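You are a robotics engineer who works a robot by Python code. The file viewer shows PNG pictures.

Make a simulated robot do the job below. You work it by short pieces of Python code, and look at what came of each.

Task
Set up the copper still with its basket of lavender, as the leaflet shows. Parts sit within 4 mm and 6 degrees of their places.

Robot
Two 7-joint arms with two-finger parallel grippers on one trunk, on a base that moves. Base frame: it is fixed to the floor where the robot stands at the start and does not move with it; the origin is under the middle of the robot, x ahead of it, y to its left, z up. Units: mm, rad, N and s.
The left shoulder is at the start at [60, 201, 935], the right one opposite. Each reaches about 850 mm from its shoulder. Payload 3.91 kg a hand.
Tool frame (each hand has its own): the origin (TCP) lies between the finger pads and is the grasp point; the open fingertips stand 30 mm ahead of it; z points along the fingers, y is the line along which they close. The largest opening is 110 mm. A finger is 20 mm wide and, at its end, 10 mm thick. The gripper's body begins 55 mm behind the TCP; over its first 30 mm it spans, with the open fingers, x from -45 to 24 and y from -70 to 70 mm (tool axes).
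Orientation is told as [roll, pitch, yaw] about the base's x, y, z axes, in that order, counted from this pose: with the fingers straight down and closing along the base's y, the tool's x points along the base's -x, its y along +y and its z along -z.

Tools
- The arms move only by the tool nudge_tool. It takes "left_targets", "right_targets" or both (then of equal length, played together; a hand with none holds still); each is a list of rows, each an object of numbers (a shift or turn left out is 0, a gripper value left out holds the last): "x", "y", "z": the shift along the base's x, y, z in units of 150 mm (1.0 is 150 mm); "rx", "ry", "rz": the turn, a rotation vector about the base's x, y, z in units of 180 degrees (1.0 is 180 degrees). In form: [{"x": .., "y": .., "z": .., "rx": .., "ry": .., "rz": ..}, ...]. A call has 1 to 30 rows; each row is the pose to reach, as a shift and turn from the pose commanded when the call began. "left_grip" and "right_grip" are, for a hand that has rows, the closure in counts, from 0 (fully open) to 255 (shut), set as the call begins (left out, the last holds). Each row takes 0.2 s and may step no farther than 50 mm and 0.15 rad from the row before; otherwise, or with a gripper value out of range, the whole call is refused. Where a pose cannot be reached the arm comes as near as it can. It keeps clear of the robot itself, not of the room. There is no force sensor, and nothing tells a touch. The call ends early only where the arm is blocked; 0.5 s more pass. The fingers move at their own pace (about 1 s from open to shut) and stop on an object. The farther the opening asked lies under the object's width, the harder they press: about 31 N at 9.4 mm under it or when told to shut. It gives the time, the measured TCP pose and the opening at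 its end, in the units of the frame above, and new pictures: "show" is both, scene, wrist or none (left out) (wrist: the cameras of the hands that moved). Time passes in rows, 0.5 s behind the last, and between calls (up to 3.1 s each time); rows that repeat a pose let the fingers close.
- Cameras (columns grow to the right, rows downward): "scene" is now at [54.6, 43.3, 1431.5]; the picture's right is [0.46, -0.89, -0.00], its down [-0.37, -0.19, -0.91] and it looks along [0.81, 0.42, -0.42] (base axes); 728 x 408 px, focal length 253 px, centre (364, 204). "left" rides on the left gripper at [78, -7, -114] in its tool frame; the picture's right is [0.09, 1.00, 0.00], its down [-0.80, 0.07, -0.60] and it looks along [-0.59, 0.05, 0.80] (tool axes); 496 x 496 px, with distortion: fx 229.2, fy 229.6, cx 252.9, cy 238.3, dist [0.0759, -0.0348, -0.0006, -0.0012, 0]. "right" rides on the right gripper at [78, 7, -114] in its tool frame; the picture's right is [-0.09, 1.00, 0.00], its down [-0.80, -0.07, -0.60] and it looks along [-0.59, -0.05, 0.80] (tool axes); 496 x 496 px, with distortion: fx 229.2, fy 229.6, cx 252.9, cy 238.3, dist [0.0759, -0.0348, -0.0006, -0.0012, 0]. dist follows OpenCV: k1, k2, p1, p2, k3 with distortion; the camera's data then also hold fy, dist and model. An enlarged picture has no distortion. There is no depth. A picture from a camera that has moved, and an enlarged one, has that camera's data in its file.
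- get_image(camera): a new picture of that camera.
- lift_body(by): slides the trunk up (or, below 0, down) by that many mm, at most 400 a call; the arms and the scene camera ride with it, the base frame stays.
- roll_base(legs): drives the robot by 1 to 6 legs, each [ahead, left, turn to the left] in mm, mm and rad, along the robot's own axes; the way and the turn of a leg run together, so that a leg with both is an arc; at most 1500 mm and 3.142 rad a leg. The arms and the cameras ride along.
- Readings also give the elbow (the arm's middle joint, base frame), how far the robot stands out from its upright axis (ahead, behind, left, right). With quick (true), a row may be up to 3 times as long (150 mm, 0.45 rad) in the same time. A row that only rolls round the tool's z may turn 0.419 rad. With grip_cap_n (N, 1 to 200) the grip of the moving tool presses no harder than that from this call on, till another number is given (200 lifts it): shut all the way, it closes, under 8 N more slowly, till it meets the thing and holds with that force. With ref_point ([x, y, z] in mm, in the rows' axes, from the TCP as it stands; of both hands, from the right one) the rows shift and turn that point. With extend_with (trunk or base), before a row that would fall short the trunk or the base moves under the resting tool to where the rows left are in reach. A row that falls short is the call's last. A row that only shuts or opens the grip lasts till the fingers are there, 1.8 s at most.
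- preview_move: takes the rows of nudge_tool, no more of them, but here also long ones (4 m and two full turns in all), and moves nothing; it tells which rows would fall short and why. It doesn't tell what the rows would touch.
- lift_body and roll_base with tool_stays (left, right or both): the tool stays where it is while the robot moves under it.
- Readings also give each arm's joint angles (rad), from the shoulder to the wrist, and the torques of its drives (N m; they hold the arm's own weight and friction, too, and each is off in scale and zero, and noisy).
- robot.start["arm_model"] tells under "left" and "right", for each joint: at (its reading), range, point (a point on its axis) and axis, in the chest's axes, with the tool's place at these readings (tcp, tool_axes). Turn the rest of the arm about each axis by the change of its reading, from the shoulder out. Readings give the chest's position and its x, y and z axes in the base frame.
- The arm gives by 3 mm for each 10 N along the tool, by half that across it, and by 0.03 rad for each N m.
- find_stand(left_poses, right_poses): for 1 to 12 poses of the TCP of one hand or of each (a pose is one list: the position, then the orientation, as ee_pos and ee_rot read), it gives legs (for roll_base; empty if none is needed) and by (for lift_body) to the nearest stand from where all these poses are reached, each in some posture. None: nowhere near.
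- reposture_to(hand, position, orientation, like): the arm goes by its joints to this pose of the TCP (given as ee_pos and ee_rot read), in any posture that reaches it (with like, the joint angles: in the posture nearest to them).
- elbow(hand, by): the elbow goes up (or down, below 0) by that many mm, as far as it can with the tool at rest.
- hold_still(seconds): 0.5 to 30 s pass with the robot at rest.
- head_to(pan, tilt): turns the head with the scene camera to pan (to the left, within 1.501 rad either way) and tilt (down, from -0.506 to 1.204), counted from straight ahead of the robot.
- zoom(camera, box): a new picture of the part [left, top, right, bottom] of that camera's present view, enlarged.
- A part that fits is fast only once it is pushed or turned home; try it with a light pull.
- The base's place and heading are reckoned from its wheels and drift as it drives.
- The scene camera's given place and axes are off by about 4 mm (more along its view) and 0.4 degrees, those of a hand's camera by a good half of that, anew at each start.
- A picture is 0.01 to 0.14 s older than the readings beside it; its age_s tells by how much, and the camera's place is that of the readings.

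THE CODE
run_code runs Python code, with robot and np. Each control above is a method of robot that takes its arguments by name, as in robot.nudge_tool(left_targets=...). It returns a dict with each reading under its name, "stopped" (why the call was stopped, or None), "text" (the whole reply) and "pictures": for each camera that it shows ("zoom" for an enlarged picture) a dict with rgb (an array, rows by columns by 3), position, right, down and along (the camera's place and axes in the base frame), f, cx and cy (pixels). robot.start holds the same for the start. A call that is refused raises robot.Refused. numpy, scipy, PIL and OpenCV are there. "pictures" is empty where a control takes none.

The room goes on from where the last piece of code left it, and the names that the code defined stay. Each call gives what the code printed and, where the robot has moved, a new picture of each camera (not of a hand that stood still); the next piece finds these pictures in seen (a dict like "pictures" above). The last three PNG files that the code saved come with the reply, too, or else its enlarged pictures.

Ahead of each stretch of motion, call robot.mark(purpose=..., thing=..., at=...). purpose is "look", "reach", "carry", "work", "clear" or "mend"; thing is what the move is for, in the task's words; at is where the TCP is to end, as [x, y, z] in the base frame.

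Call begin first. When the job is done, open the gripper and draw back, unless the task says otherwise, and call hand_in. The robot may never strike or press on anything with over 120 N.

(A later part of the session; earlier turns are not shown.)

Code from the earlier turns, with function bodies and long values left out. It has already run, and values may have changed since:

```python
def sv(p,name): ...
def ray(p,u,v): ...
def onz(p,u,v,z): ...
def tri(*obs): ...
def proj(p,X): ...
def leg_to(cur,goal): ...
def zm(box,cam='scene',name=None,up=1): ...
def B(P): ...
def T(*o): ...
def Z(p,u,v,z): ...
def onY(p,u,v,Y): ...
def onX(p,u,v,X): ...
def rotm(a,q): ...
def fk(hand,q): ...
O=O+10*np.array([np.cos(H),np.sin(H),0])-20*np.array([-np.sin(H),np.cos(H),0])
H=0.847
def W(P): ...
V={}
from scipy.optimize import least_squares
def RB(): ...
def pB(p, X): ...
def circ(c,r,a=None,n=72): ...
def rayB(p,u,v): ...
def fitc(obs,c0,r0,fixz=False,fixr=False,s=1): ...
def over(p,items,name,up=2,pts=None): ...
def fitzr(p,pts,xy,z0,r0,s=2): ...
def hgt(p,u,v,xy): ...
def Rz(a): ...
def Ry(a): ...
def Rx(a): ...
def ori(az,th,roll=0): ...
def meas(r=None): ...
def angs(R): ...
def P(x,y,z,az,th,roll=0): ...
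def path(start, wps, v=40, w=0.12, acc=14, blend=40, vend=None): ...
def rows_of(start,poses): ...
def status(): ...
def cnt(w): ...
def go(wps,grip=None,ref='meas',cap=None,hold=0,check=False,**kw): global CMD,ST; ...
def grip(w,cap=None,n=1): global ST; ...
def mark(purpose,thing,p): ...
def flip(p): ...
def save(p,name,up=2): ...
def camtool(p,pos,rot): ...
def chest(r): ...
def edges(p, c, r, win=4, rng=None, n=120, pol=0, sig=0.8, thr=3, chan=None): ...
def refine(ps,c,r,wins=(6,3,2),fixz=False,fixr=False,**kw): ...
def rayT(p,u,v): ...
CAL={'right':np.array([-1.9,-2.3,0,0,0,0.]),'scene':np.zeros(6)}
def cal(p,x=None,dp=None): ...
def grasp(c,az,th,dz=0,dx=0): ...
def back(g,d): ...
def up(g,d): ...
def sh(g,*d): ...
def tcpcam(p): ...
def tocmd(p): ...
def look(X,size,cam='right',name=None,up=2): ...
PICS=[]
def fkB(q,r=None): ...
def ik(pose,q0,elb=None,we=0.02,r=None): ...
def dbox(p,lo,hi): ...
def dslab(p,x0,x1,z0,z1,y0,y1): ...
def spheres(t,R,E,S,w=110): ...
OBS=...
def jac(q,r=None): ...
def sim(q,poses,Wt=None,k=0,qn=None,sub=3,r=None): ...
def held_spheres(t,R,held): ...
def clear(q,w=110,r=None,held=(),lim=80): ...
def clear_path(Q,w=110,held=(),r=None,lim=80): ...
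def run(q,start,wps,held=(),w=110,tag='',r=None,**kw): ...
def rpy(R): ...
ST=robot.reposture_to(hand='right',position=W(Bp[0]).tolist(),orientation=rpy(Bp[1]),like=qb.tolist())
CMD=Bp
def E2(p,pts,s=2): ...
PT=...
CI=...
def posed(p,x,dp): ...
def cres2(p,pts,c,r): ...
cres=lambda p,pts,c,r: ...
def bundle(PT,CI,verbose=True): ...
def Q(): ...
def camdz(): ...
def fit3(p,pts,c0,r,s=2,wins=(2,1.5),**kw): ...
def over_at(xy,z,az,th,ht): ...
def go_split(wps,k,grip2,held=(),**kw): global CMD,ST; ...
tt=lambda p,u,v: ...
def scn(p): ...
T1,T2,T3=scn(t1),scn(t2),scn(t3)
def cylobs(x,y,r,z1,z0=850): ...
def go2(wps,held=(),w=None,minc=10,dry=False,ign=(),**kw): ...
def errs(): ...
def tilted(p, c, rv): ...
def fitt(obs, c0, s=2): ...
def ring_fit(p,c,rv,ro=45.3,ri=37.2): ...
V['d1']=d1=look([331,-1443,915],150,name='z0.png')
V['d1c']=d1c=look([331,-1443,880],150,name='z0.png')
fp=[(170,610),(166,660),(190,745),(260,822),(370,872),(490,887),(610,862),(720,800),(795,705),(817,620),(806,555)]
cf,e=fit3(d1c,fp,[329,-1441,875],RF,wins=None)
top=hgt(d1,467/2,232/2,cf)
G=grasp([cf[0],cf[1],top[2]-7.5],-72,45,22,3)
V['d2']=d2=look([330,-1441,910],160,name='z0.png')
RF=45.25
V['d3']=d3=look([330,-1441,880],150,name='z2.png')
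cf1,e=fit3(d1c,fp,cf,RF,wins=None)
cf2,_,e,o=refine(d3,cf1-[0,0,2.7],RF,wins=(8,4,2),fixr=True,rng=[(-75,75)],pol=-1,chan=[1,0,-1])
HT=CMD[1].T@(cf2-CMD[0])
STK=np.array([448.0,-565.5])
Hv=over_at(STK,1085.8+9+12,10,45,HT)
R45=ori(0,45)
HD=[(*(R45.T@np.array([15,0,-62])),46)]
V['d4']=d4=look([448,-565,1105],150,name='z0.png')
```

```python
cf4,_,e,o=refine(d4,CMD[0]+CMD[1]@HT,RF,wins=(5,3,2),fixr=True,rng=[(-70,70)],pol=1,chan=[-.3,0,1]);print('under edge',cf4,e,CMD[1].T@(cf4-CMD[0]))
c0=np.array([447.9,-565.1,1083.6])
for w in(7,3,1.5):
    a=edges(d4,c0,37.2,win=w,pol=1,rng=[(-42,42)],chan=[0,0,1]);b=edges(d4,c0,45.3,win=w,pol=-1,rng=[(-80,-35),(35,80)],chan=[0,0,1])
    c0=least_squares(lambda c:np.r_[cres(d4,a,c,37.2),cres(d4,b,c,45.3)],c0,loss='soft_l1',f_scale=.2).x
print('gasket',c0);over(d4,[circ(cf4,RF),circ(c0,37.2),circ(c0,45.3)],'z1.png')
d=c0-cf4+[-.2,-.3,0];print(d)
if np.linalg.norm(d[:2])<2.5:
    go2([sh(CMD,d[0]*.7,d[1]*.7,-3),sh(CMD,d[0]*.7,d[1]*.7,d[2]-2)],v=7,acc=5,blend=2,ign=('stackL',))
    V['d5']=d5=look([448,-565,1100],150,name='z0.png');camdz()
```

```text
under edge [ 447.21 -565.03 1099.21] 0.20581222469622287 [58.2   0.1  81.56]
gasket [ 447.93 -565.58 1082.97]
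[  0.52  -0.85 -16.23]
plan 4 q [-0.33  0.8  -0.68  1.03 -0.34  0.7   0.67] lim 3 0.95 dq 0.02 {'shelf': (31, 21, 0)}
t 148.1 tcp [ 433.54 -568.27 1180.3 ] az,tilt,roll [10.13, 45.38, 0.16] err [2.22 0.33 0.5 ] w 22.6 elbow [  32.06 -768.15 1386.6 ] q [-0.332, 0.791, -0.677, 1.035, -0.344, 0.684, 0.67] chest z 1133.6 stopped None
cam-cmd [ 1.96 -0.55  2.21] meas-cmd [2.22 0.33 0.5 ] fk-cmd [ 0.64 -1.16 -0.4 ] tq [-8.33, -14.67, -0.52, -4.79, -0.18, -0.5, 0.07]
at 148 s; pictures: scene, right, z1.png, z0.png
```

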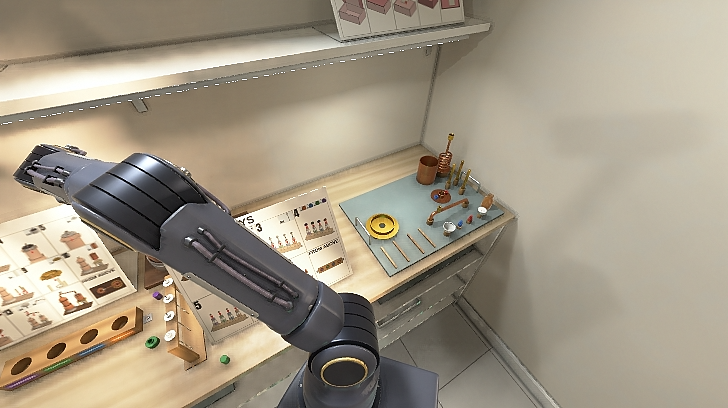

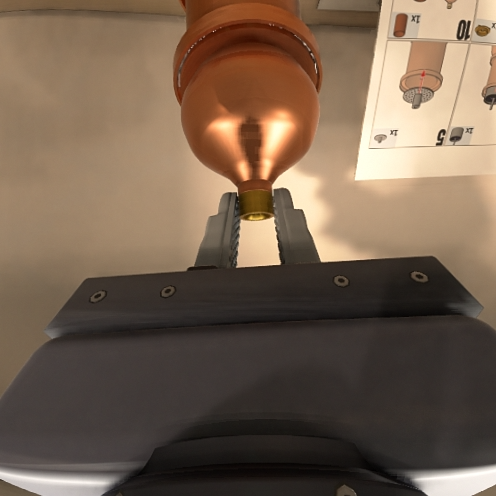

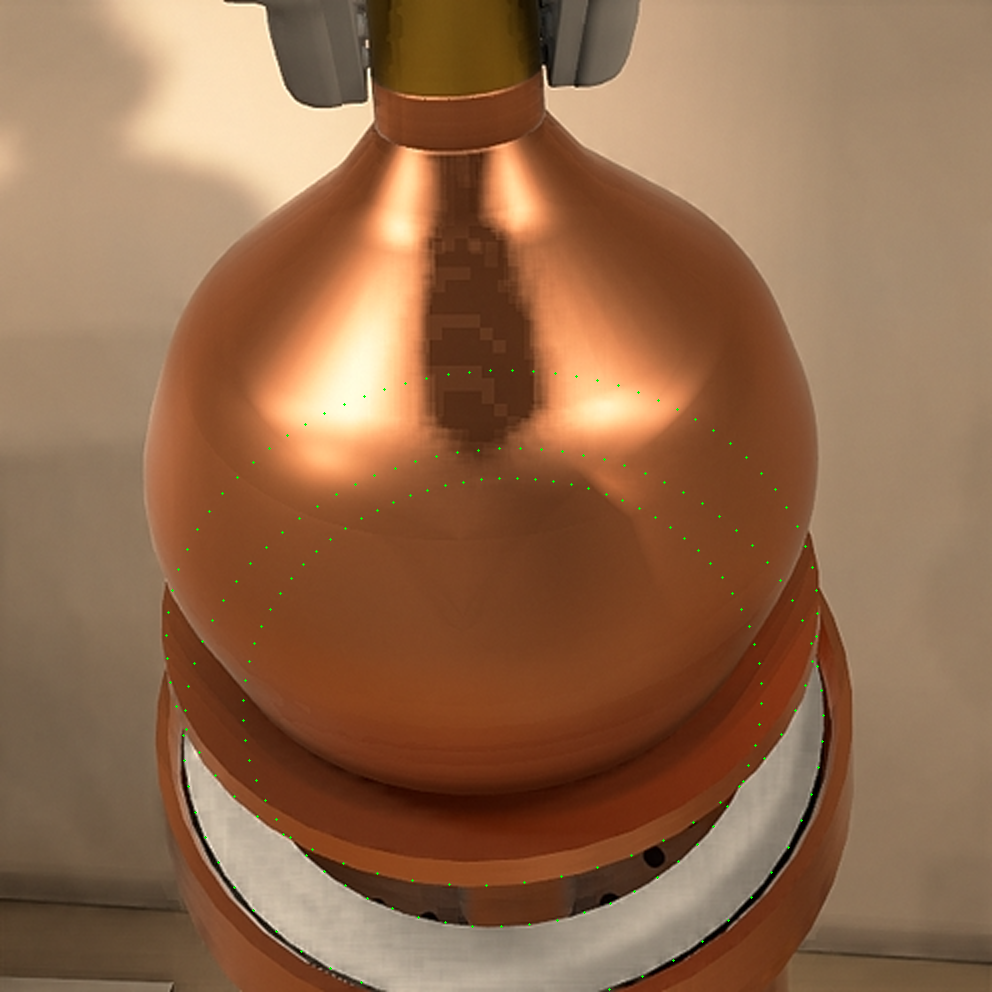

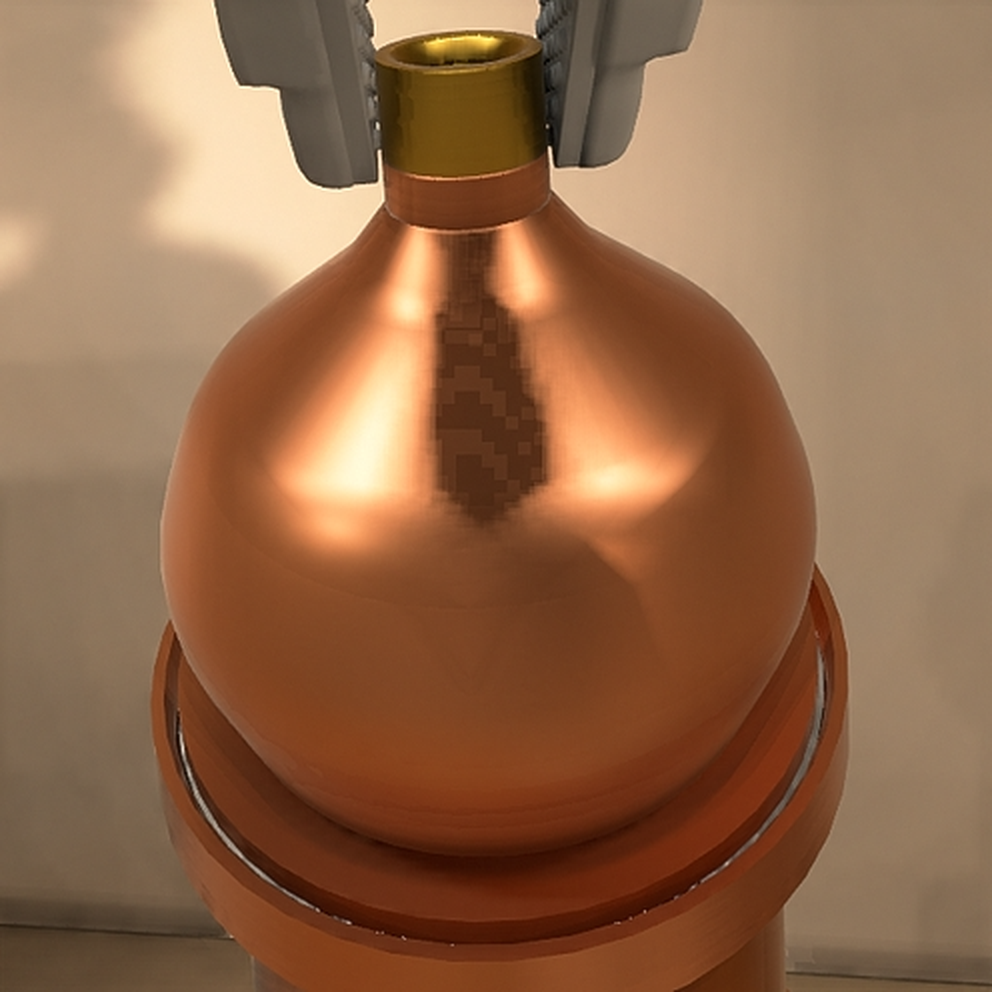

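```python
mark('clear','copper dome',[400,-740,1150])
grip(44)
V['d6']=d6=look([448,-565,1125],160,name='z2.png')
cfd,_,e,o=refine(d6,np.array([447,-565.5,1085.5]),RF,wins=(5,3,2),fixr=True,rng=[(-60,60)],pol=0);print(cfd,e)
OBS.pop('dome');OBS['stackL']=lambda p:np.minimum.reduce([cylobs(448,-566,49,1130)(p),cylobs(448,-566,13,1172)(p),cylobs(448,-566,30,1152)(p),cylobs(449,-566,62,992)(p)])
go2([back(CMD,38),P(400,-650,1200,8,38),P(425,-745,1120,5,25)],blend=[12,40],v=40,ign=('stackL',),minc=0)
V['e1']=e1=look([451,-746,880],170,name='z0.png');camdz()
V['e1b']=look([449,-580,1000],330,name='z1.png')
```

```text
t 148.9 tcp [ 431.64 -570.35 1181.2 ] az,tilt,roll [10.13, 44.98, -0.24] err [ 0.32 -1.75  1.4 ] w 44.5 elbow [  32.54 -763.86 1384.6 ] q [-0.332, 0.792, -0.677, 1.031, -0.344, 0.691, 0.667] chest z 1133.6 stopped None
[ 444.07 -565.54 1087.88] 0.16369237749315135
plan 9 q [-0.05  0.58 -0.58  1.24 -0.16  0.84  0.34] lim 3 1.0 dq 0.09 {'stackL': (13, 47, 1), 'shelf': (20, 21, 5)}
t 151.1 tcp [ 423.75 -744.28 1119.7 ] az,tilt,roll [4.84, 25.15, 0.05] err [-1.25  0.72 -0.3 ] w 44.5 elbow [  57.8  -855.11 1407.1 ] q [-0.049, 0.571, -0.576, 1.246, -0.169, 0.829, 0.347] chest z 1133.6 stopped None
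cam-cmd [-0.37  0.29  0.95] meas-cmd [-1.25  0.72 -0.3 ] fk-cmd [-1.03 -0.55  0.47] tq [-6.51, -13.12, -0.01, -4.68, -0.13, -0.69, 0.07]
at 151 s; pictures: scene, right, z2.png, z0.png, z1.png
```

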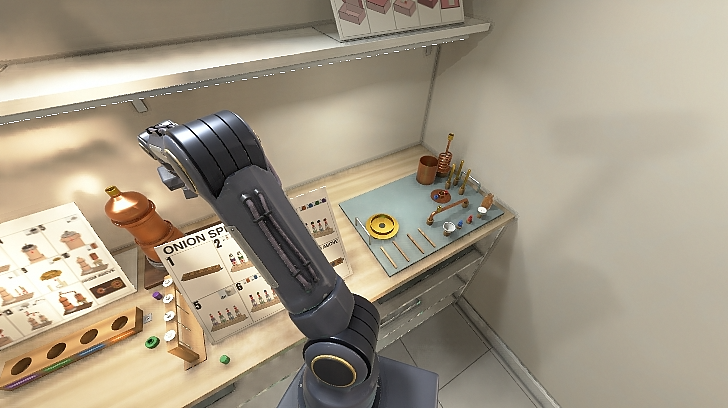

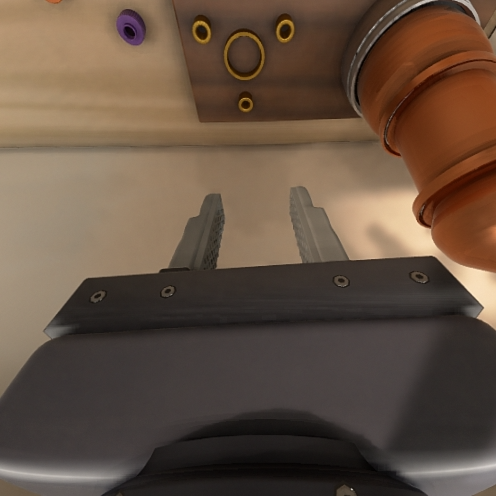

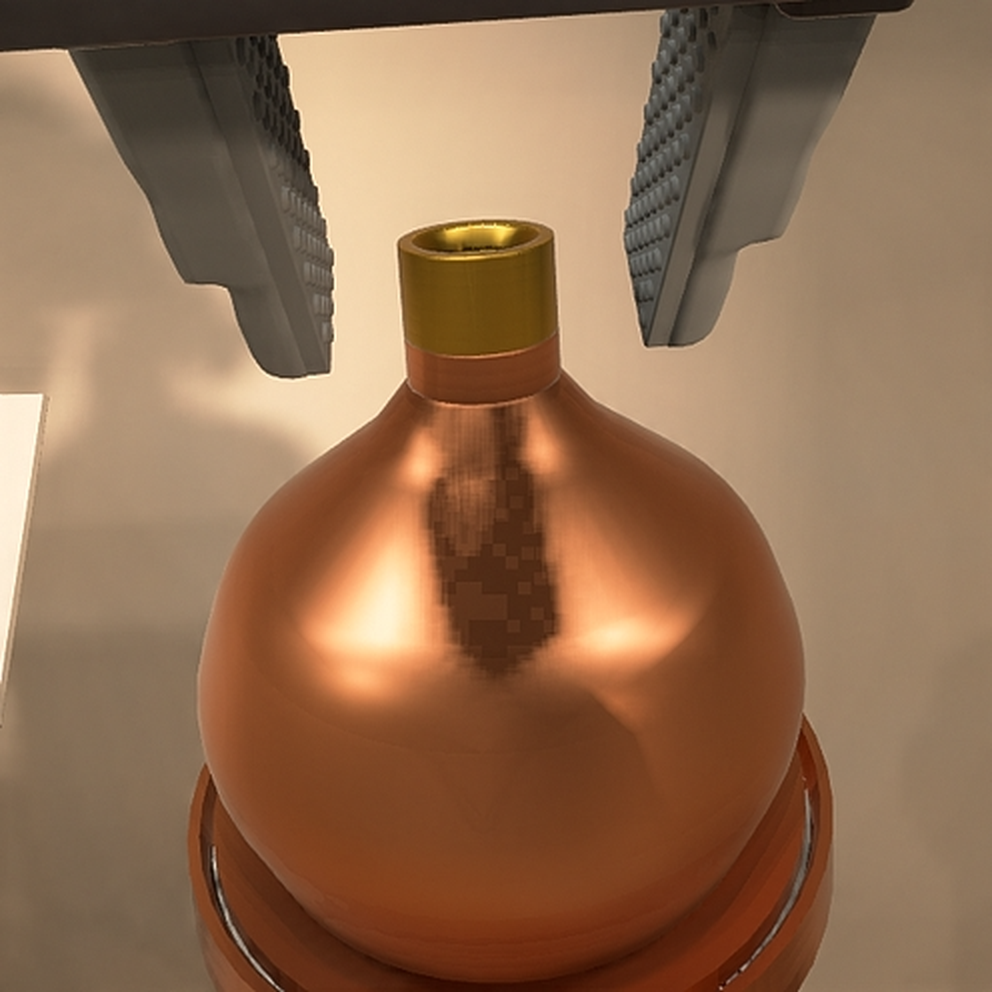

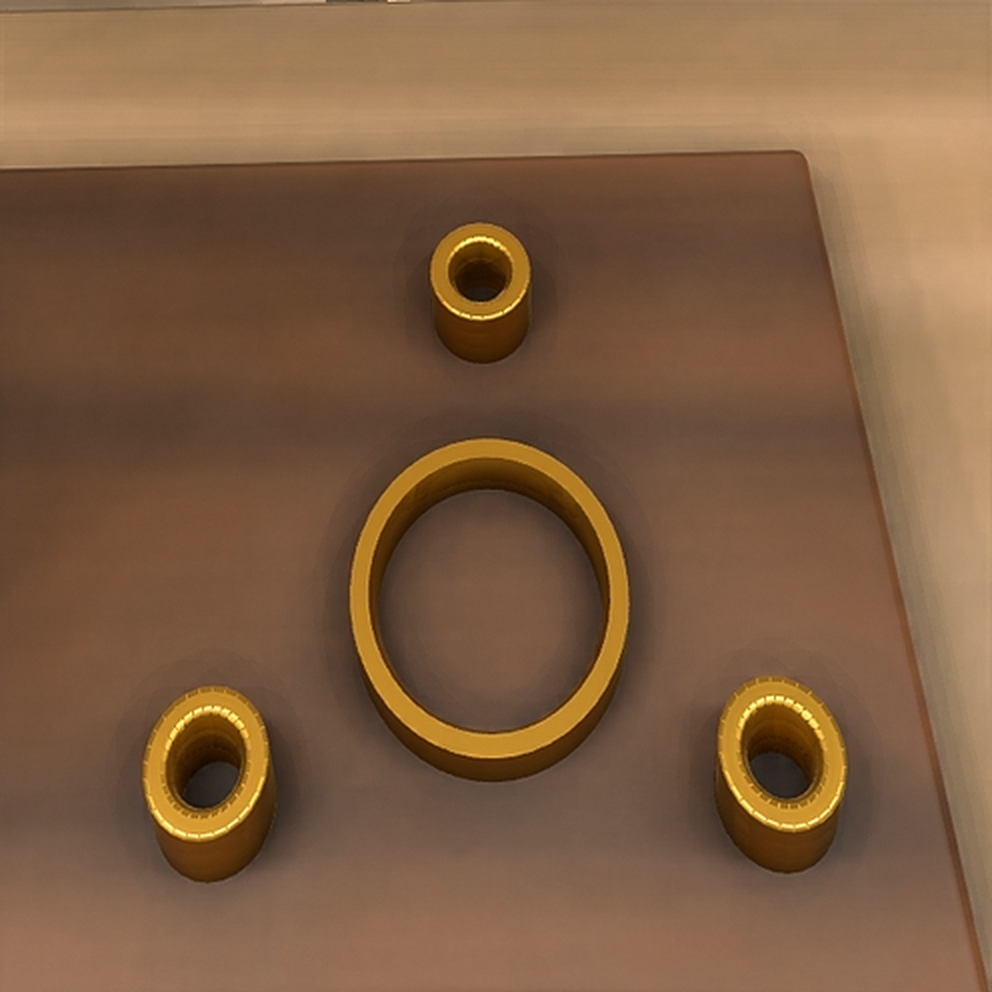

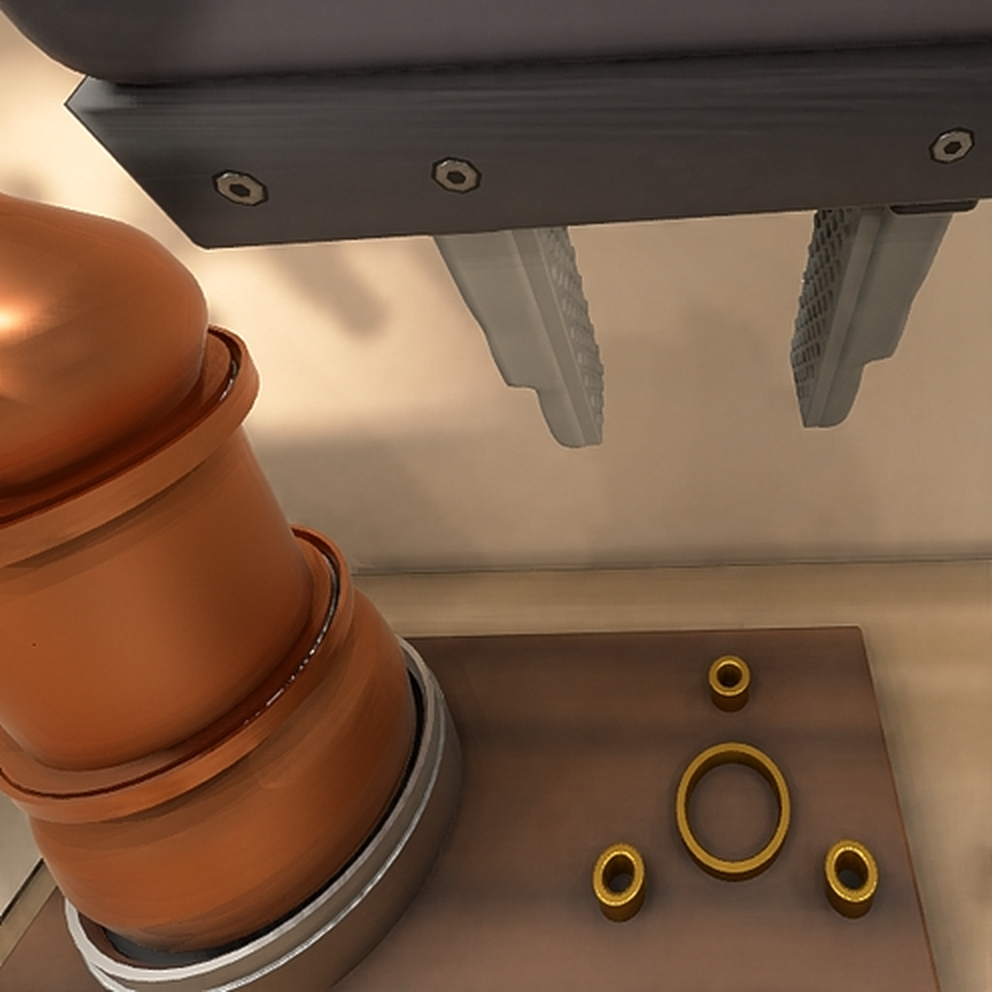

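```python
PT['sL'][1].append((e1,207/2,763/2));PT['sR'][1].append((e1,782/2,753/2));PT['sB'][1].append((e1,481/2,272/2));PT['bBR'][1].append((e1,804/2,152/2))
ringp=[(349,595),(375,495),(430,450),(490,438),(560,462),(612,525),(630,605),(605,700),(550,748),(492,758),(420,732),(368,670)]
CI['ring'][1].append(E2(e1,ringp))
m,out=bundle(PT,CI,False);CAL['right']=m.copy();tocmd(e1)
for z in(884,887,890,893):
    S=[Z(e1,u/2,v/2,z) for u,v in[(207,763),(782,753),(481,272)]];c=np.mean(S,0)
    R=fitc([E2(e1,ringp)],[451,-746,880],23.3,fixr=False,fixz=True)
    zr=least_squares(lambda x:np.r_[cres(e1,np.array(ringp)/2,[c[0],c[1],x[0]],x[1])],[880,23]).x
    print(z,[s[:2] for s in S],'centre',c,'rad',[round(np.linalg.norm(s-c),2) for s in S],'ring z,r',zr)
```

```text
mount [-3.26 -2.11  3.74  1.59 -3.46  0.22 56.04] +- [0.51 0.38 0.85 1.64 1.59 1.77] rms 0.97
sL [ 426.38 -703.52  884.  ] [1.5  0.69 2.53]
sR [ 427.71 -790.37  882.04] [1.6  0.73 2.72]
sB [ 497.74 -746.02  889.43] [2.4  0.69 3.28]
bBR [ 532.87 -814.53  873.59] [3.21 1.24 4.04]
tray [  397.67 -1145.58   863.93] [3.54 0.88 3.8 ]
stem [  220.81 -1345.34   944.7 ] [0.78 0.72 0.84]
sievehub [  224.08 -1434.74   889.21] [0.78 1.02 1.02]
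blueS [  221.02 -1497.33   883.04] [0.8  1.29 1.05]
leg1 [  252.29 -1590.     986.92] [0.96 1.8  0.9 ]
pot [  336.24 -1209.44   950.45    48.66] [1.16 0.76 0.99 0.28]
heater [ 451.55 -566.09  913.55   61.2 ] [1.31 0.81 1.58 0.33]
ring [ 451.56 -746.45  878.86   23.27] [1.44 0.63 2.13 0.14]
col [  339.77 -1329.09   970.91    48.61] [1.09 1.05 0.89 0.28]
basket [  221.02 -1345.2    912.79    35.68] [0.76 0.67 0.81 0.16]
sieve [  224.13 -1434.85   864.88    35.76] [0.76 0.94 1.02 0.18]
884 [array([ 426.34, -704.5 ]), array([ 426.59, -790.66]), array([ 501.19, -747.5 ])] centre [ 451.37 -747.55  884.  ] rad [np.float64(49.8), np.float64(49.72), np.float64(49.81)] ring z,r [878.89  23.07]
887 [array([ 425.19, -704.95]), array([ 425.45, -790.26]), array([ 499.3 , -747.53])] centre [ 449.98 -747.58  887.  ] rad [np.float64(49.31), np.float64(49.23), np.float64(49.32)] ring z,r [881.94  22.85]
890 [array([ 424.05, -705.4 ]), array([ 424.3 , -789.85]), array([ 497.42, -747.55])] centre [ 448.59 -747.6   890.  ] rad [np.float64(48.82), np.float64(48.74), np.float64(48.83)] ring z,r [884.99  22.62]
893 [array([ 422.91, -705.85]), array([ 423.15, -789.45]), array([ 495.54, -747.57])] centre [ 447.2  -747.62  893.  ] rad [np.float64(48.33), np.float64(48.25), np.float64(48.34)] ring z,r [888.04  22.39]
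at 151 s; pictures: none, as the robot has not moved
```

```python
E=errs();print(E)
SOCK=np.array([Z(e1,u/2,v/2,883.5) for u,v in[(207,763),(782,753),(481,272)]])+E*[1,1,0];print(SOCK,SOCK.mean(0))
BCORN=Z(e1,402,76,871.5)+E*[1,1,0]
x,y,h=ST['robot x, y, heading'];cur=B([x,y,0]);g=W(cur+[-3,-140,0])
leg=leg_to([x,y,h],[g[0],g[1],h]);print(leg)
mark('reach','amber bottle (step along the bench)',sh(CMD,0,-140,0))
old=ST;ST=robot.roll_base(legs=[leg]);x2,y2,h2=ST['robot x, y, heading']
print(B([x2,y2,0])-cur,h2-h,ST['stopped'])
# commanded pose rides along
dR=Rz(np.degrees(h2-h));CMD=(B([x2,y2,0])+dR@(CMD[0]-cur),dR@CMD[1]);status()
V['e2']=e2=look([465,-750,880],200,name='z0.png');camdz()
```

```text
[-0.89  0.15  0.37]
[[ 425.64 -704.28  883.5 ]
 [ 425.9  -790.57  883.5 ]
 [ 500.62 -747.34  883.5 ]] [ 450.72 -747.4   883.5 ]
[-100.20138337916151, -97.81964408492958, 0.0]
[  -5.98 -147.56    0.  ] 0.0 None
t 152.8 tcp [ 421.52 -889.59 1120.7 ] az,tilt,roll [4.84, 25.15, 0.05] err [2.5  2.97 0.7 ] w 44.5 elbow [   54.03 -1002.45  1405.1 ] q [-0.051, 0.571, -0.578, 1.246, -0.171, 0.829, 0.347] chest z 1134.8 stopped None
cam-cmd [2.74 3.42 1.95] meas-cmd [2.5  2.97 0.7 ] fk-cmd [1.09 1.4  2.16] tq [-6.38, -12.37, 0.48, -4.85, 0.05, -0.67, 0.0]
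at 153 s; pictures: scene, right, left, z0.png
```

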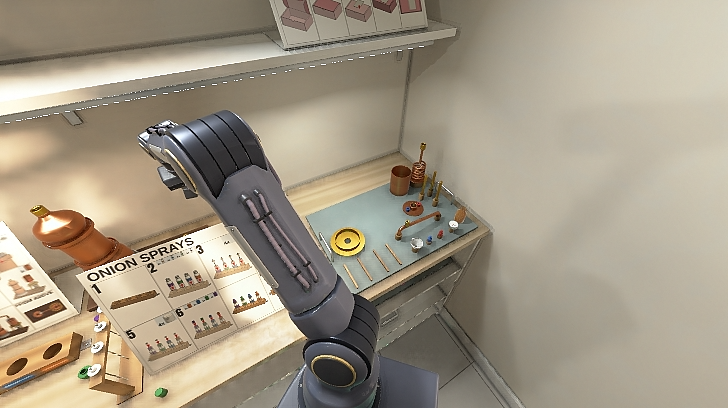

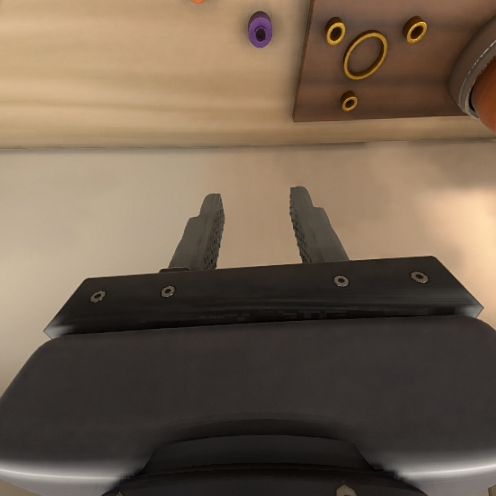

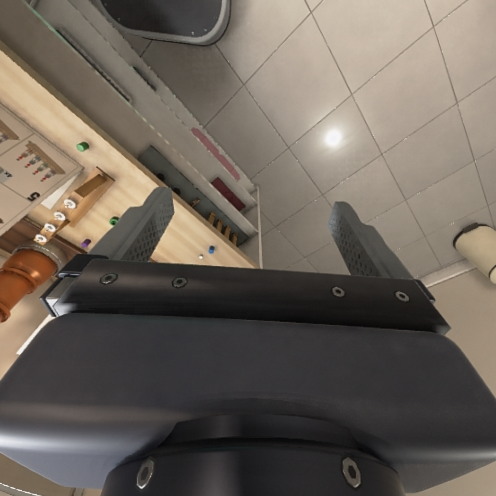

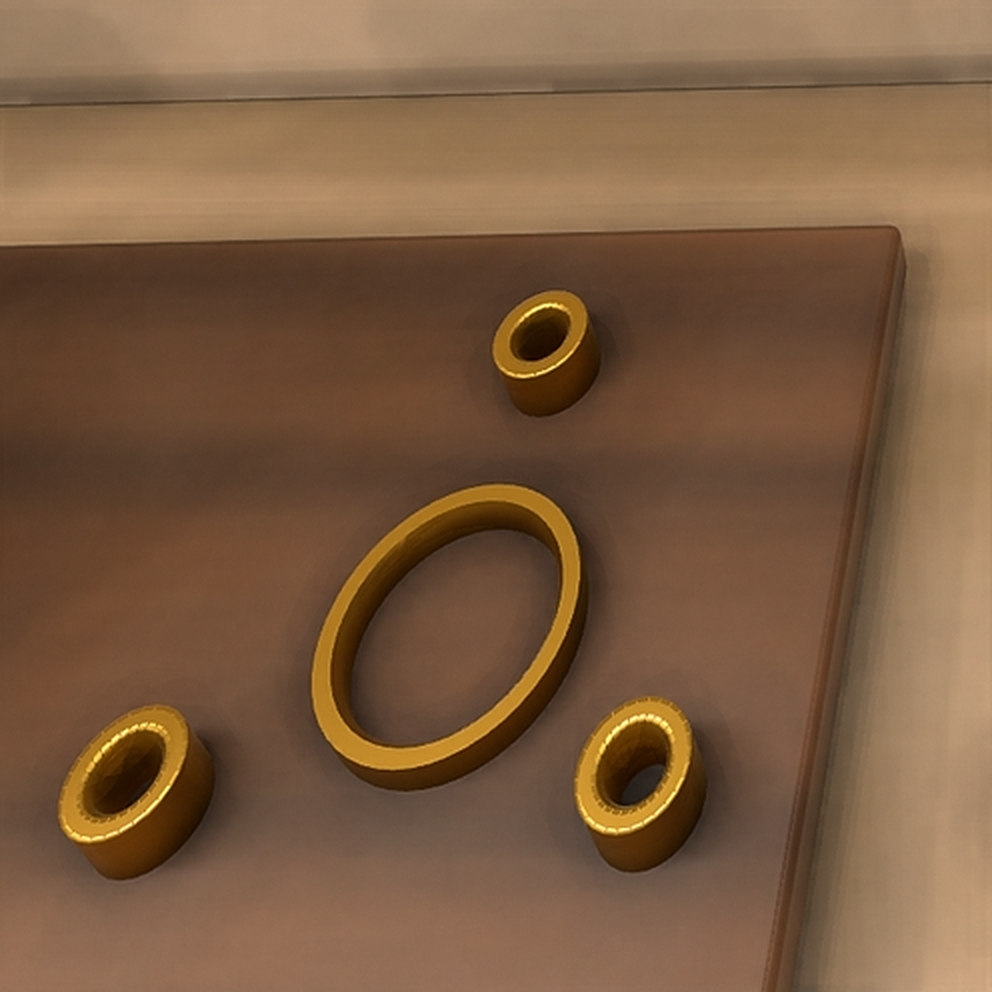

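```python
E2_=errs();CMD=(CMD[0]+(E2_-E)*[1,1,0],CMD[1]);e2['cmd']=CMD;tocmd(e2);En=errs();print(En)
S2=np.array([Z(e2,u/2,v/2,883.5+E[2]-En[2]) for u,v in[(123,774),(633,766),(540,334)]])+En*[1,1,0];C2=Z(e2,900/2,227/2,871.5+E[2]-En[2])+En*[1,1,0]
print(S2-SOCK,C2-BCORN)
V['e2s']=sB=look([200,-1520,900],600,cam='scene',name='z0.png')
```

```text
[-0.89  0.15  1.6 ]
[[ 0.33 -3.97 -1.23]
 [ 0.18 -4.41 -1.23]
 [ 0.66 -4.18 -1.23]] [ 0.4  -6.27 -1.23]
at 153 s; pictures: z0.png
```

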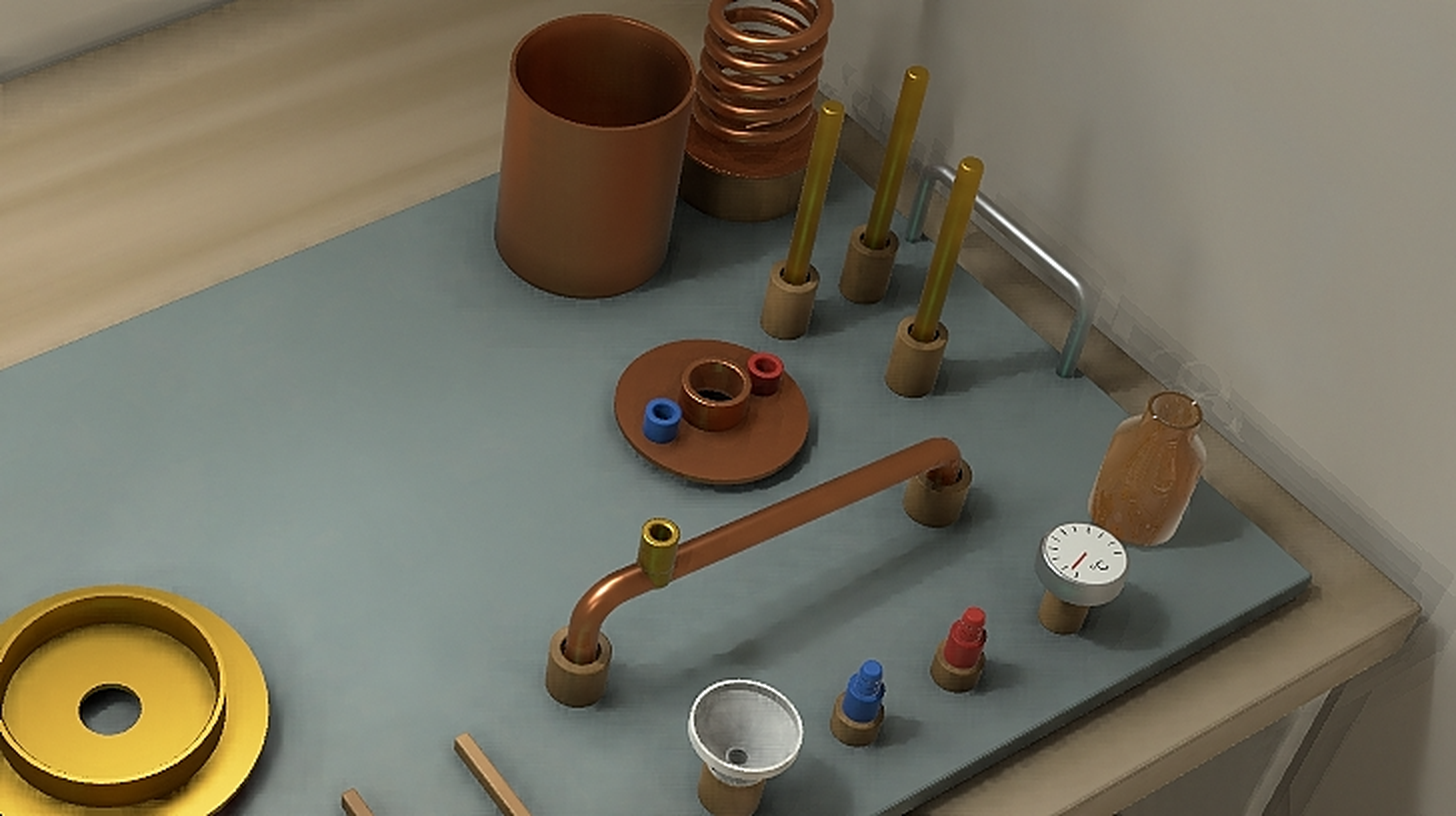

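```python
SB=scn(sB)
for nm,u,v,pp,uo,vo,z in[('blue',662,411,T1,1281,432,883),('psock',660,532,T1,1321,565,935),('leg1',833,106,T3,723,280,987),('plate hole',110,708,T2,454,248,875),('thermo',1083,554,T3,918,603,901)]:
    print(nm,Z(SB,u/2,v/2,z)-Z(pp,uo/2,vo/2,z))
def reframe(dxy,dth=0,about=(450,-747)):
    """what now reads P+dxy (turned dth about 'about') is called P from here on; older pictures keep their bench coordinates"""
    global O,H,CMD
    Oo,Ho,RBo=O.copy(),H,RB();a=np.array([*about,0.])
    newabout=W(a+[*dxy,0]);H=H+dth;O=np.zeros(3);O=newabout-RB().T@a
    seenid=set()
    for p in list(V.values())+PICS+[T1,T2,T3]:
        if id(p) in seenid or not isinstance(p,dict):continue
        seenid.add(id(p))
        if p.get('t',0)>=ST['time']:continue
        for d in([p,p['raw']] if 'raw' in p and id(p['raw']) not in seenid else [p]):
            seenid.add(id(d))
            d['position']=O+RB().T@(RBo@(np.array(d['position'])-Oo))
            for k in('right','down','along'):d[k]=RB().T@RBo@np.array(d[k])
    CMD=(B(Oo+RBo.T@CMD[0]),RB()@RBo.T@CMD[1])
```

```text
blue [-1.3  -2.19  0.  ]
psock [-0.46 -2.99  0.  ]
leg1 [-0.25 -3.75  0.  ]
plate hole [ 0.28 -3.5   0.  ]
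thermo [-0.32 -3.17  0.  ]
at 153 s; pictures: none, as the robot has not moved
```

```python
sB['t']=ST['time'];reframe((0.2,-3.9));SB=scn(sB);status();print(fkB(Q())[2][1])
OBS['coil']=lambda p:np.minimum(cylobs(338,-1638,35,975)(p),cylobs(338,-1638,13,1061)(p))
LEG={'leg1':(252.3,-1591),'leg2':(252,-1636),'leg3':(198,-1618)}
for k,v in LEG.items():OBS[k]=cylobs(*v,6,988)
OBS['thermo']=cylobs(65,-1580,18,902);OBS['handleR']=lambda p:dbox(p,[160,-1692,850],[272,-1680,920])
OBS['can']=cylobs(343,-1546,41,962)
c=Z(SB,1138/2,514/2,863.5);print('bottle',c,hgt(SB,1174/2,411/2,c))
G=grasp([91.5,-1645,918],-72,20,22,2)
mark('reach','amber bottle',G)
go2([P(440,-1100,1100,-20,22),P(330,-1330,1080,-50,20),P(120,-1560,1040,-70,20),back(G,55)],blend=[60,70,50],v=48)
V['b3']=b3=look([91.5,-1645,895],120,name='z0.png');camdz()
V['b3b']=look([200,-1620,920],250,name='z1.png')
```

```text
t 152.8 tcp [ 421.32 -885.69 1120.7 ] az,tilt,roll [4.84, 25.15, 0.05] err [-0.49  0.53  0.7 ] w 44.5 elbow [  53.83 -998.55 1405.1 ] q [-0.051, 0.571, -0.578, 1.246, -0.171, 0.829, 0.347] chest z 1134.8 stopped None
[ -138.06 -1061.67  1134.96]
bottle [   88.28 -1645.63   863.5 ] [   90.37 -1644.43   924.58]
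plan 22 q [ 1.65  0.64 -0.61  1.21  0.72  0.79 -0.34] lim 0 0.6 dq 0.14 {'shelf': (27, 21, 0)}
t 158.3 tcp [   83.21 -1619.05   992.2 ] az,tilt,roll [-72.37, 20.0, -0.16] err [-0.73  2.69  1.16] w 44.5 elbow [   48.85 -1268.66  1322.2 ] q [1.651, 0.632, -0.599, 1.225, 0.703, 0.777, -0.333] chest z 1134.2 stopped None
cam-cmd [0.35 3.06 1.26] meas-cmd [-0.73  2.69  1.16] fk-cmd [-1.41  2.1  -0.17] tq [2.08, -17.75, -2.66, -3.63, 0.05, -0.65, 0.12]
at 158 s; pictures: scene, right, z0.png, z1.png
```

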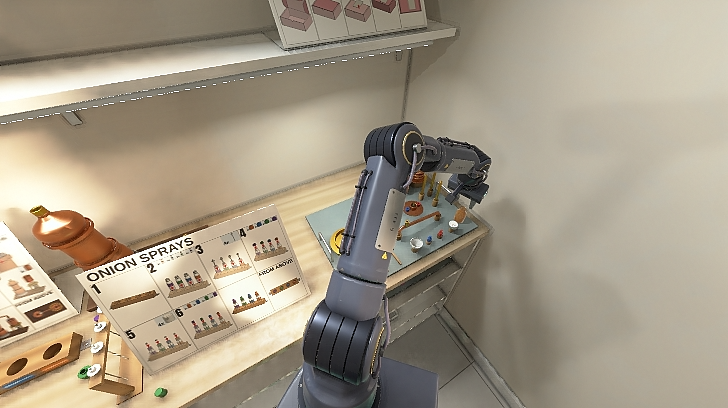

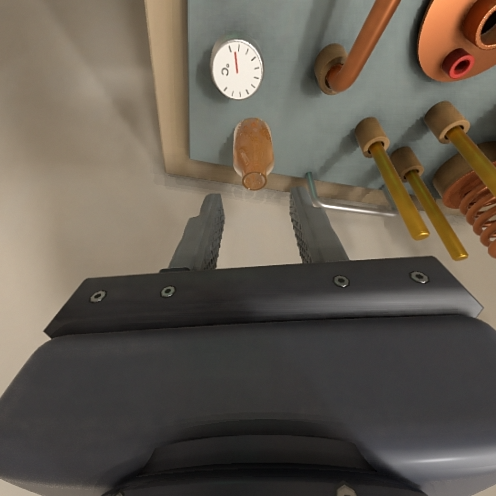

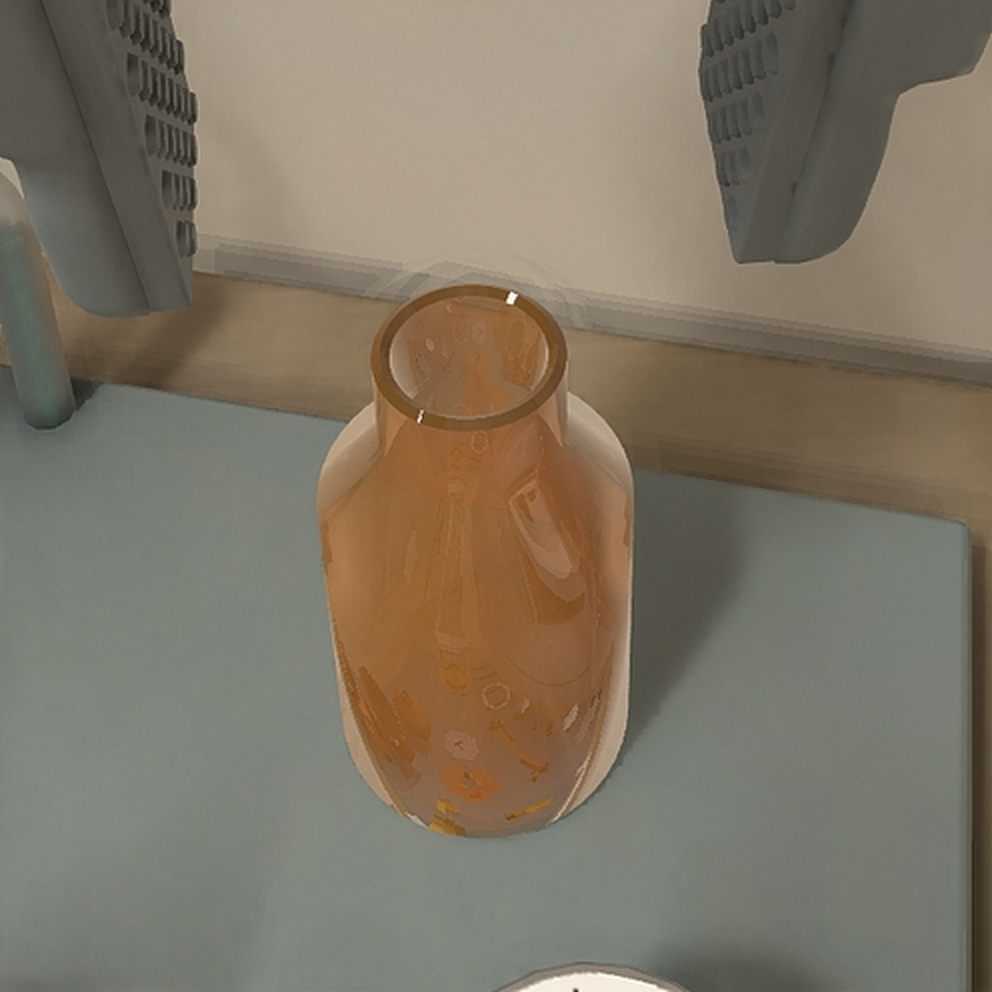

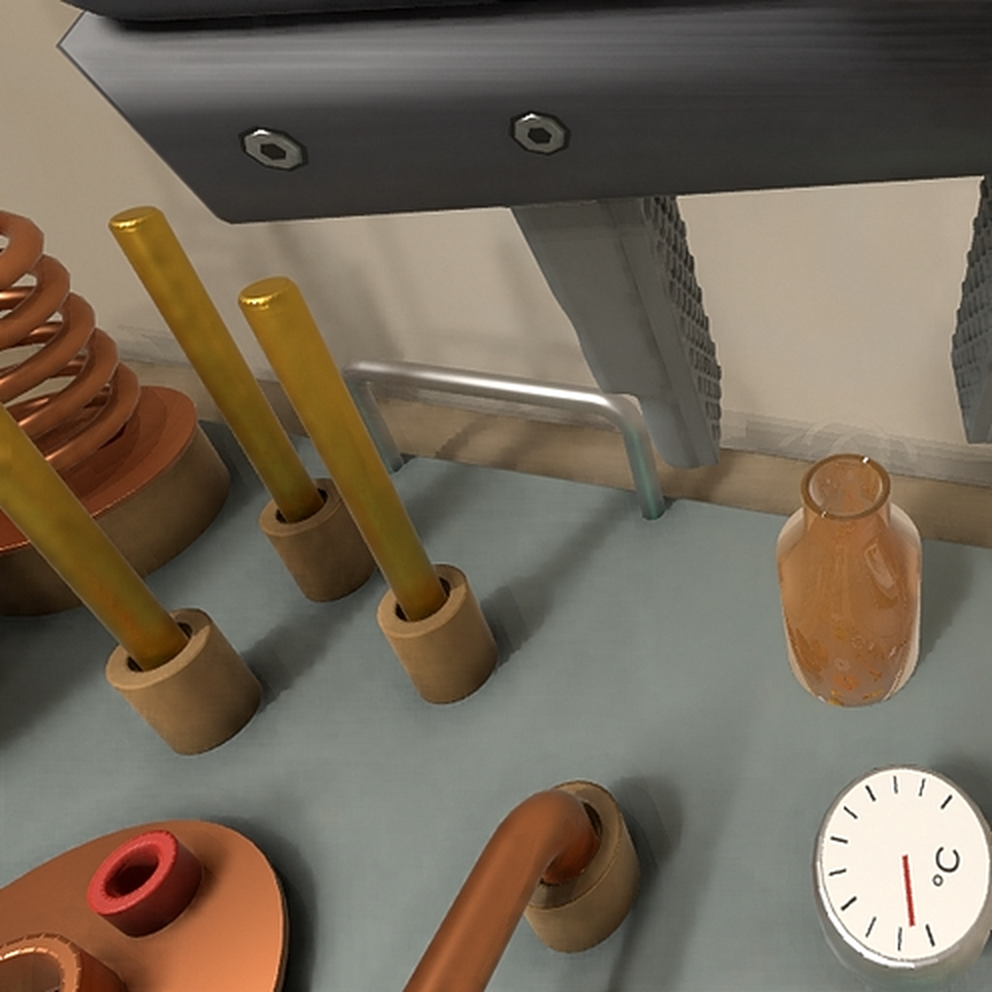

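```python
E=errs();print(E)
b3b=V['b3b']
cb,rb,e=fitc([E2(b3,[(343,735),(365,785),(410,822),(480,838),(550,822),(600,783),(626,735)])],[91,-1645,863.5-E[2]],18,fixz=True);print(cb,rb,e)
np_=[(371,365),(395,312),(470,283),(540,302),(567,350),(540,405),(465,431),(400,415)]
print('neck top',fitzr(b3,np_,cb,925,10),'inner',fitzr(b3,[(387,362),(470,294),(551,350),(466,417)],cb,925,9))
print('by scene',T((SB,1174/2,411/2),(b3,469/2,357/2)))
for nm,(u,v) in dict(leg2=(135,218),leg3=(267,291)).items():print(nm,Z(b3b,u/2,v/2,987-E[2])+E)
for nm,(u,v) in dict(h1=(158,652),h2=(299,511),h3=(422,602)).items():print(nm,Z(b3b,u/2,v/2,891.5-E[2])+E)
print('wall',Z(b3,400,175,857))
for z,az in[(953,5),(953,15),(930,5)]:
    q1,e=ik(P(443,-748,z,az,20),np.array([0,.9,-.4,1,-.1,.8,.3]),elb=np.array([100,-900,1400]));print(z,az,q1.round(2),clear(q1,24))
```

```text
[-0.6   2.62  0.75]
[   90.91 -1646.74   862.75] 18.323381555405586 0.08462877113336746
neck top (array([924.47,  10.54]), np.float64(0.2265366005705221)) inner (array([924.58,   8.77]), np.float64(0.1055014121927538))
by scene (array([   90.81, -1645.81,   924.07]), [0.7, 0.7])
leg2 [  246.62 -1633.58   987.  ]
leg3 [  192.94 -1614.23   987.  ]
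h1 [  248.96 -1589.36   891.5 ]
h2 [  249.02 -1633.71   891.5 ]
h3 [  194.51 -1614.76   891.5 ]
wall [   56.5  -1718.17   857.  ]
953 5 [ 0.05  1.12 -0.45  0.82 -0.12  0.85  0.53] ({'onion': (23, 17), 'stackL': (56, 41)}, array([ 123.46, -895.29, 1268.76]))
953 15 [ 0.05  1.1  -0.48  0.85 -0.01  0.81  0.28] ({'onion': (25, 17), 'stackL': (57, 41)}, array([ 123.2 , -898.73, 1273.38]))
930 5 [ 0.06  1.15 -0.44  0.82 -0.13  0.82  0.54] ({'onion': (8, 17), 'stackL': (48, 41)}, array([ 127.86, -893.01, 1256.74]))
at 158 s; pictures: none, as the robot has not moved
```

```python
G=grasp([90.6,-1645.2,925-4.8],-72,20,25,3)
go2([G],v=20)
grip(0,cap=15)
V['b4']=b4=look([90.6,-1645,895],110,name='z0.png');camdz()
```

```text
plan 4 q [ 1.7   0.76 -0.56  1.12  0.75  0.75 -0.34] lim 0 0.55 dq 0.05 {'wallR': (28, 25, 3), 'pipe': (40, 51, 2)}
t 159.6 tcp [   89.98 -1639.09   945.5 ] az,tilt,roll [-72.37, 20.0, -0.16] err [1.15 0.66 0.78] w 44.5 elbow [   50.87 -1297.97  1287.  ] q [1.7, 0.763, -0.559, 1.121, 0.745, 0.747, -0.333] chest z 1134.2 stopped None
t 161.1 tcp [   88.59 -1638.58   946.  ] az,tilt,roll [-72.48, 20.17, 0.0] err [-0.23  1.17  1.28] w 19.8 elbow [   48.68 -1297.9   1283.5 ] q [1.702, 0.761, -0.557, 1.126, 0.747, 0.744, -0.337] chest z 1134.2 stopped None
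cam-cmd [ 1.54 -0.32  1.59] meas-cmd [-0.23  1.17  1.28] fk-cmd [-2.01 -0.14 -0.33] tq [2.9, -18.77, -2.39, -3.5, 0.15, -0.5, 0.0]
at 161 s; pictures: scene, right, z0.png
```

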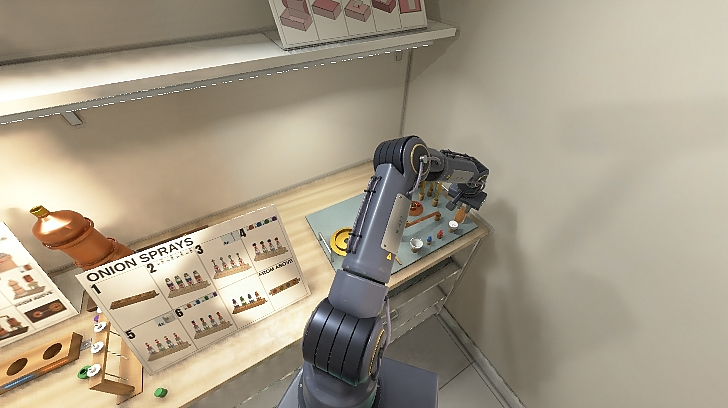

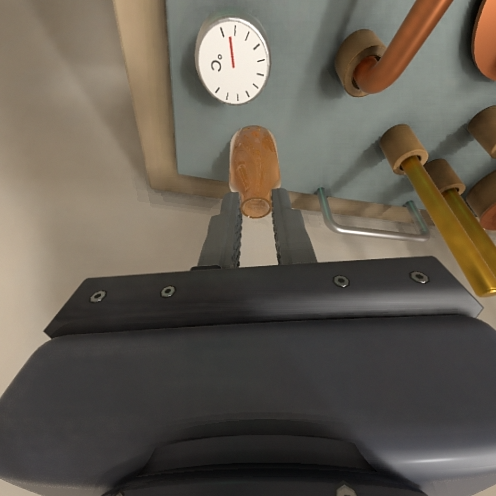

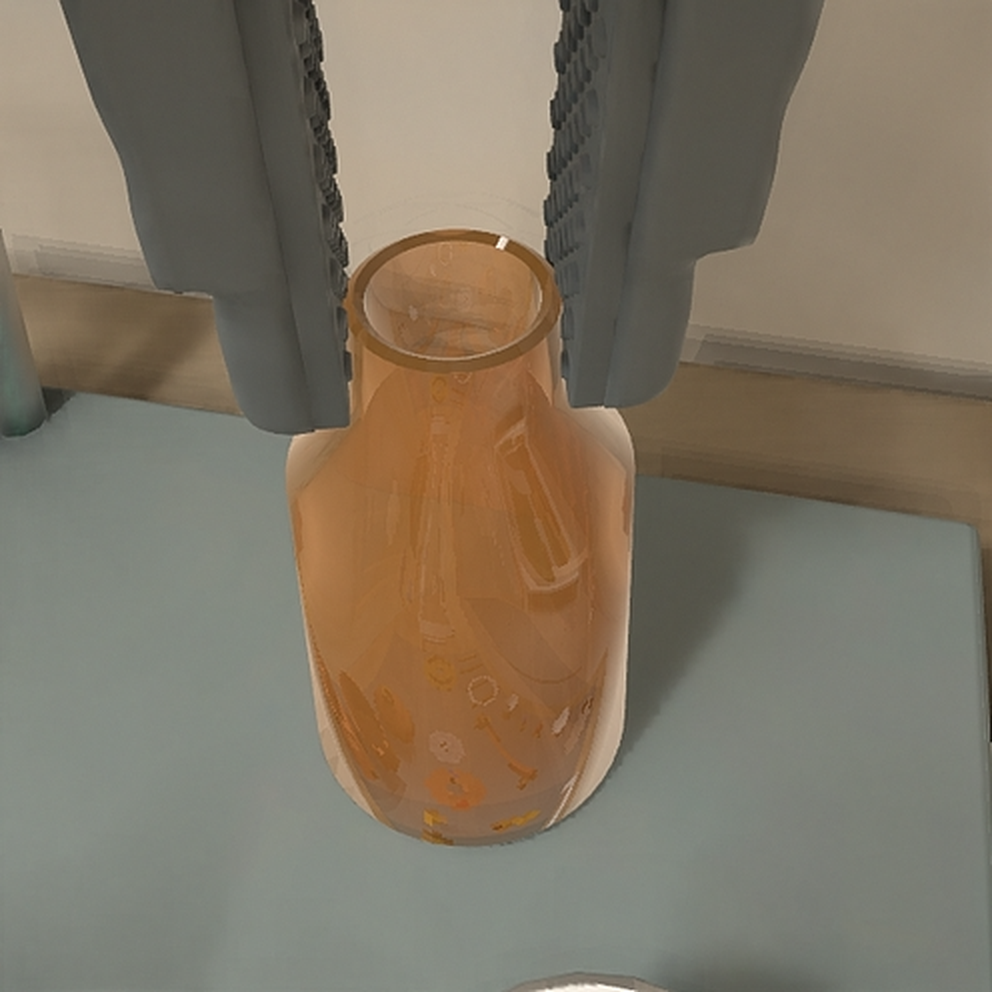

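```python
bp=[(322,745),(345,795),(395,832),(465,847),(540,830),(595,788),(623,735)]
cb4,rb4,e=fitc([E2(b4,bp)],[91,-1645,862.7],18.3,fixz=True);print(cb4,rb4,e,fitzr(b4,[(346,303),(375,252),(452,229),(530,248),(560,292),(530,347),(450,371),(378,352)],cb4,925,10))
HT=CMD[1].T@(cb4-CMD[0]);print(HT)
RS=np.array([450.7,-747.4])
Hv=over_at(RS,886,10,20,HT);print(Hv[0])
R20=ori(0,20);HB=[(*(R20.T@np.array([6,0,-60])),24)]
mark('carry','amber bottle into the ring',sh(Hv,0,0,-14))
go2([up(CMD,90),P(160,-1500,1060,-65,20),P(370,-1260,1070,-40,20),P(445,-1000,1060,-10,20),up(Hv,70),Hv],HB,blend=[40,60,70,60,35],v=44,ign=('wallR',))
V['b5']=b5=look([451,-747,905],110,name='z0.png');camdz()
```

```text
[   90.65 -1644.76   862.7 ] 18.115177713264956 0.10673098144857926 (array([925.12,  10.27]), np.float64(0.2108242668371801))
[23.04  0.19 78.9 ]
[ 445.48 -748.51  968.02]
plan 29 q [ 0.06  1.09 -0.42  0.82 -0.12  0.87  0.42] lim 0 0.55 dq 0.14 {'thermo': (28, 55, 0), 'onion': (28, 45, 16)}
t 167.9 tcp [ 445.43 -748.53  969.  ] az,tilt,roll [9.99, 20.23, 0.22] err [-0.05 -0.02  0.98] w 19.7 elbow [ 124.19 -905.26 1283.5 ] q [0.052, 1.068, -0.431, 0.85, -0.11, 0.841, 0.419] chest z 1134.3 stopped None
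cam-cmd [-0.61  0.21  2.57] meas-cmd [-0.05 -0.02  0.98] fk-cmd [-0.48 -0.37  0.84] tq [-8.42, -18.76, 0.3, -4.55, 0.01, -0.62, -0.05]
at 168 s; pictures: scene, right, z0.png
```

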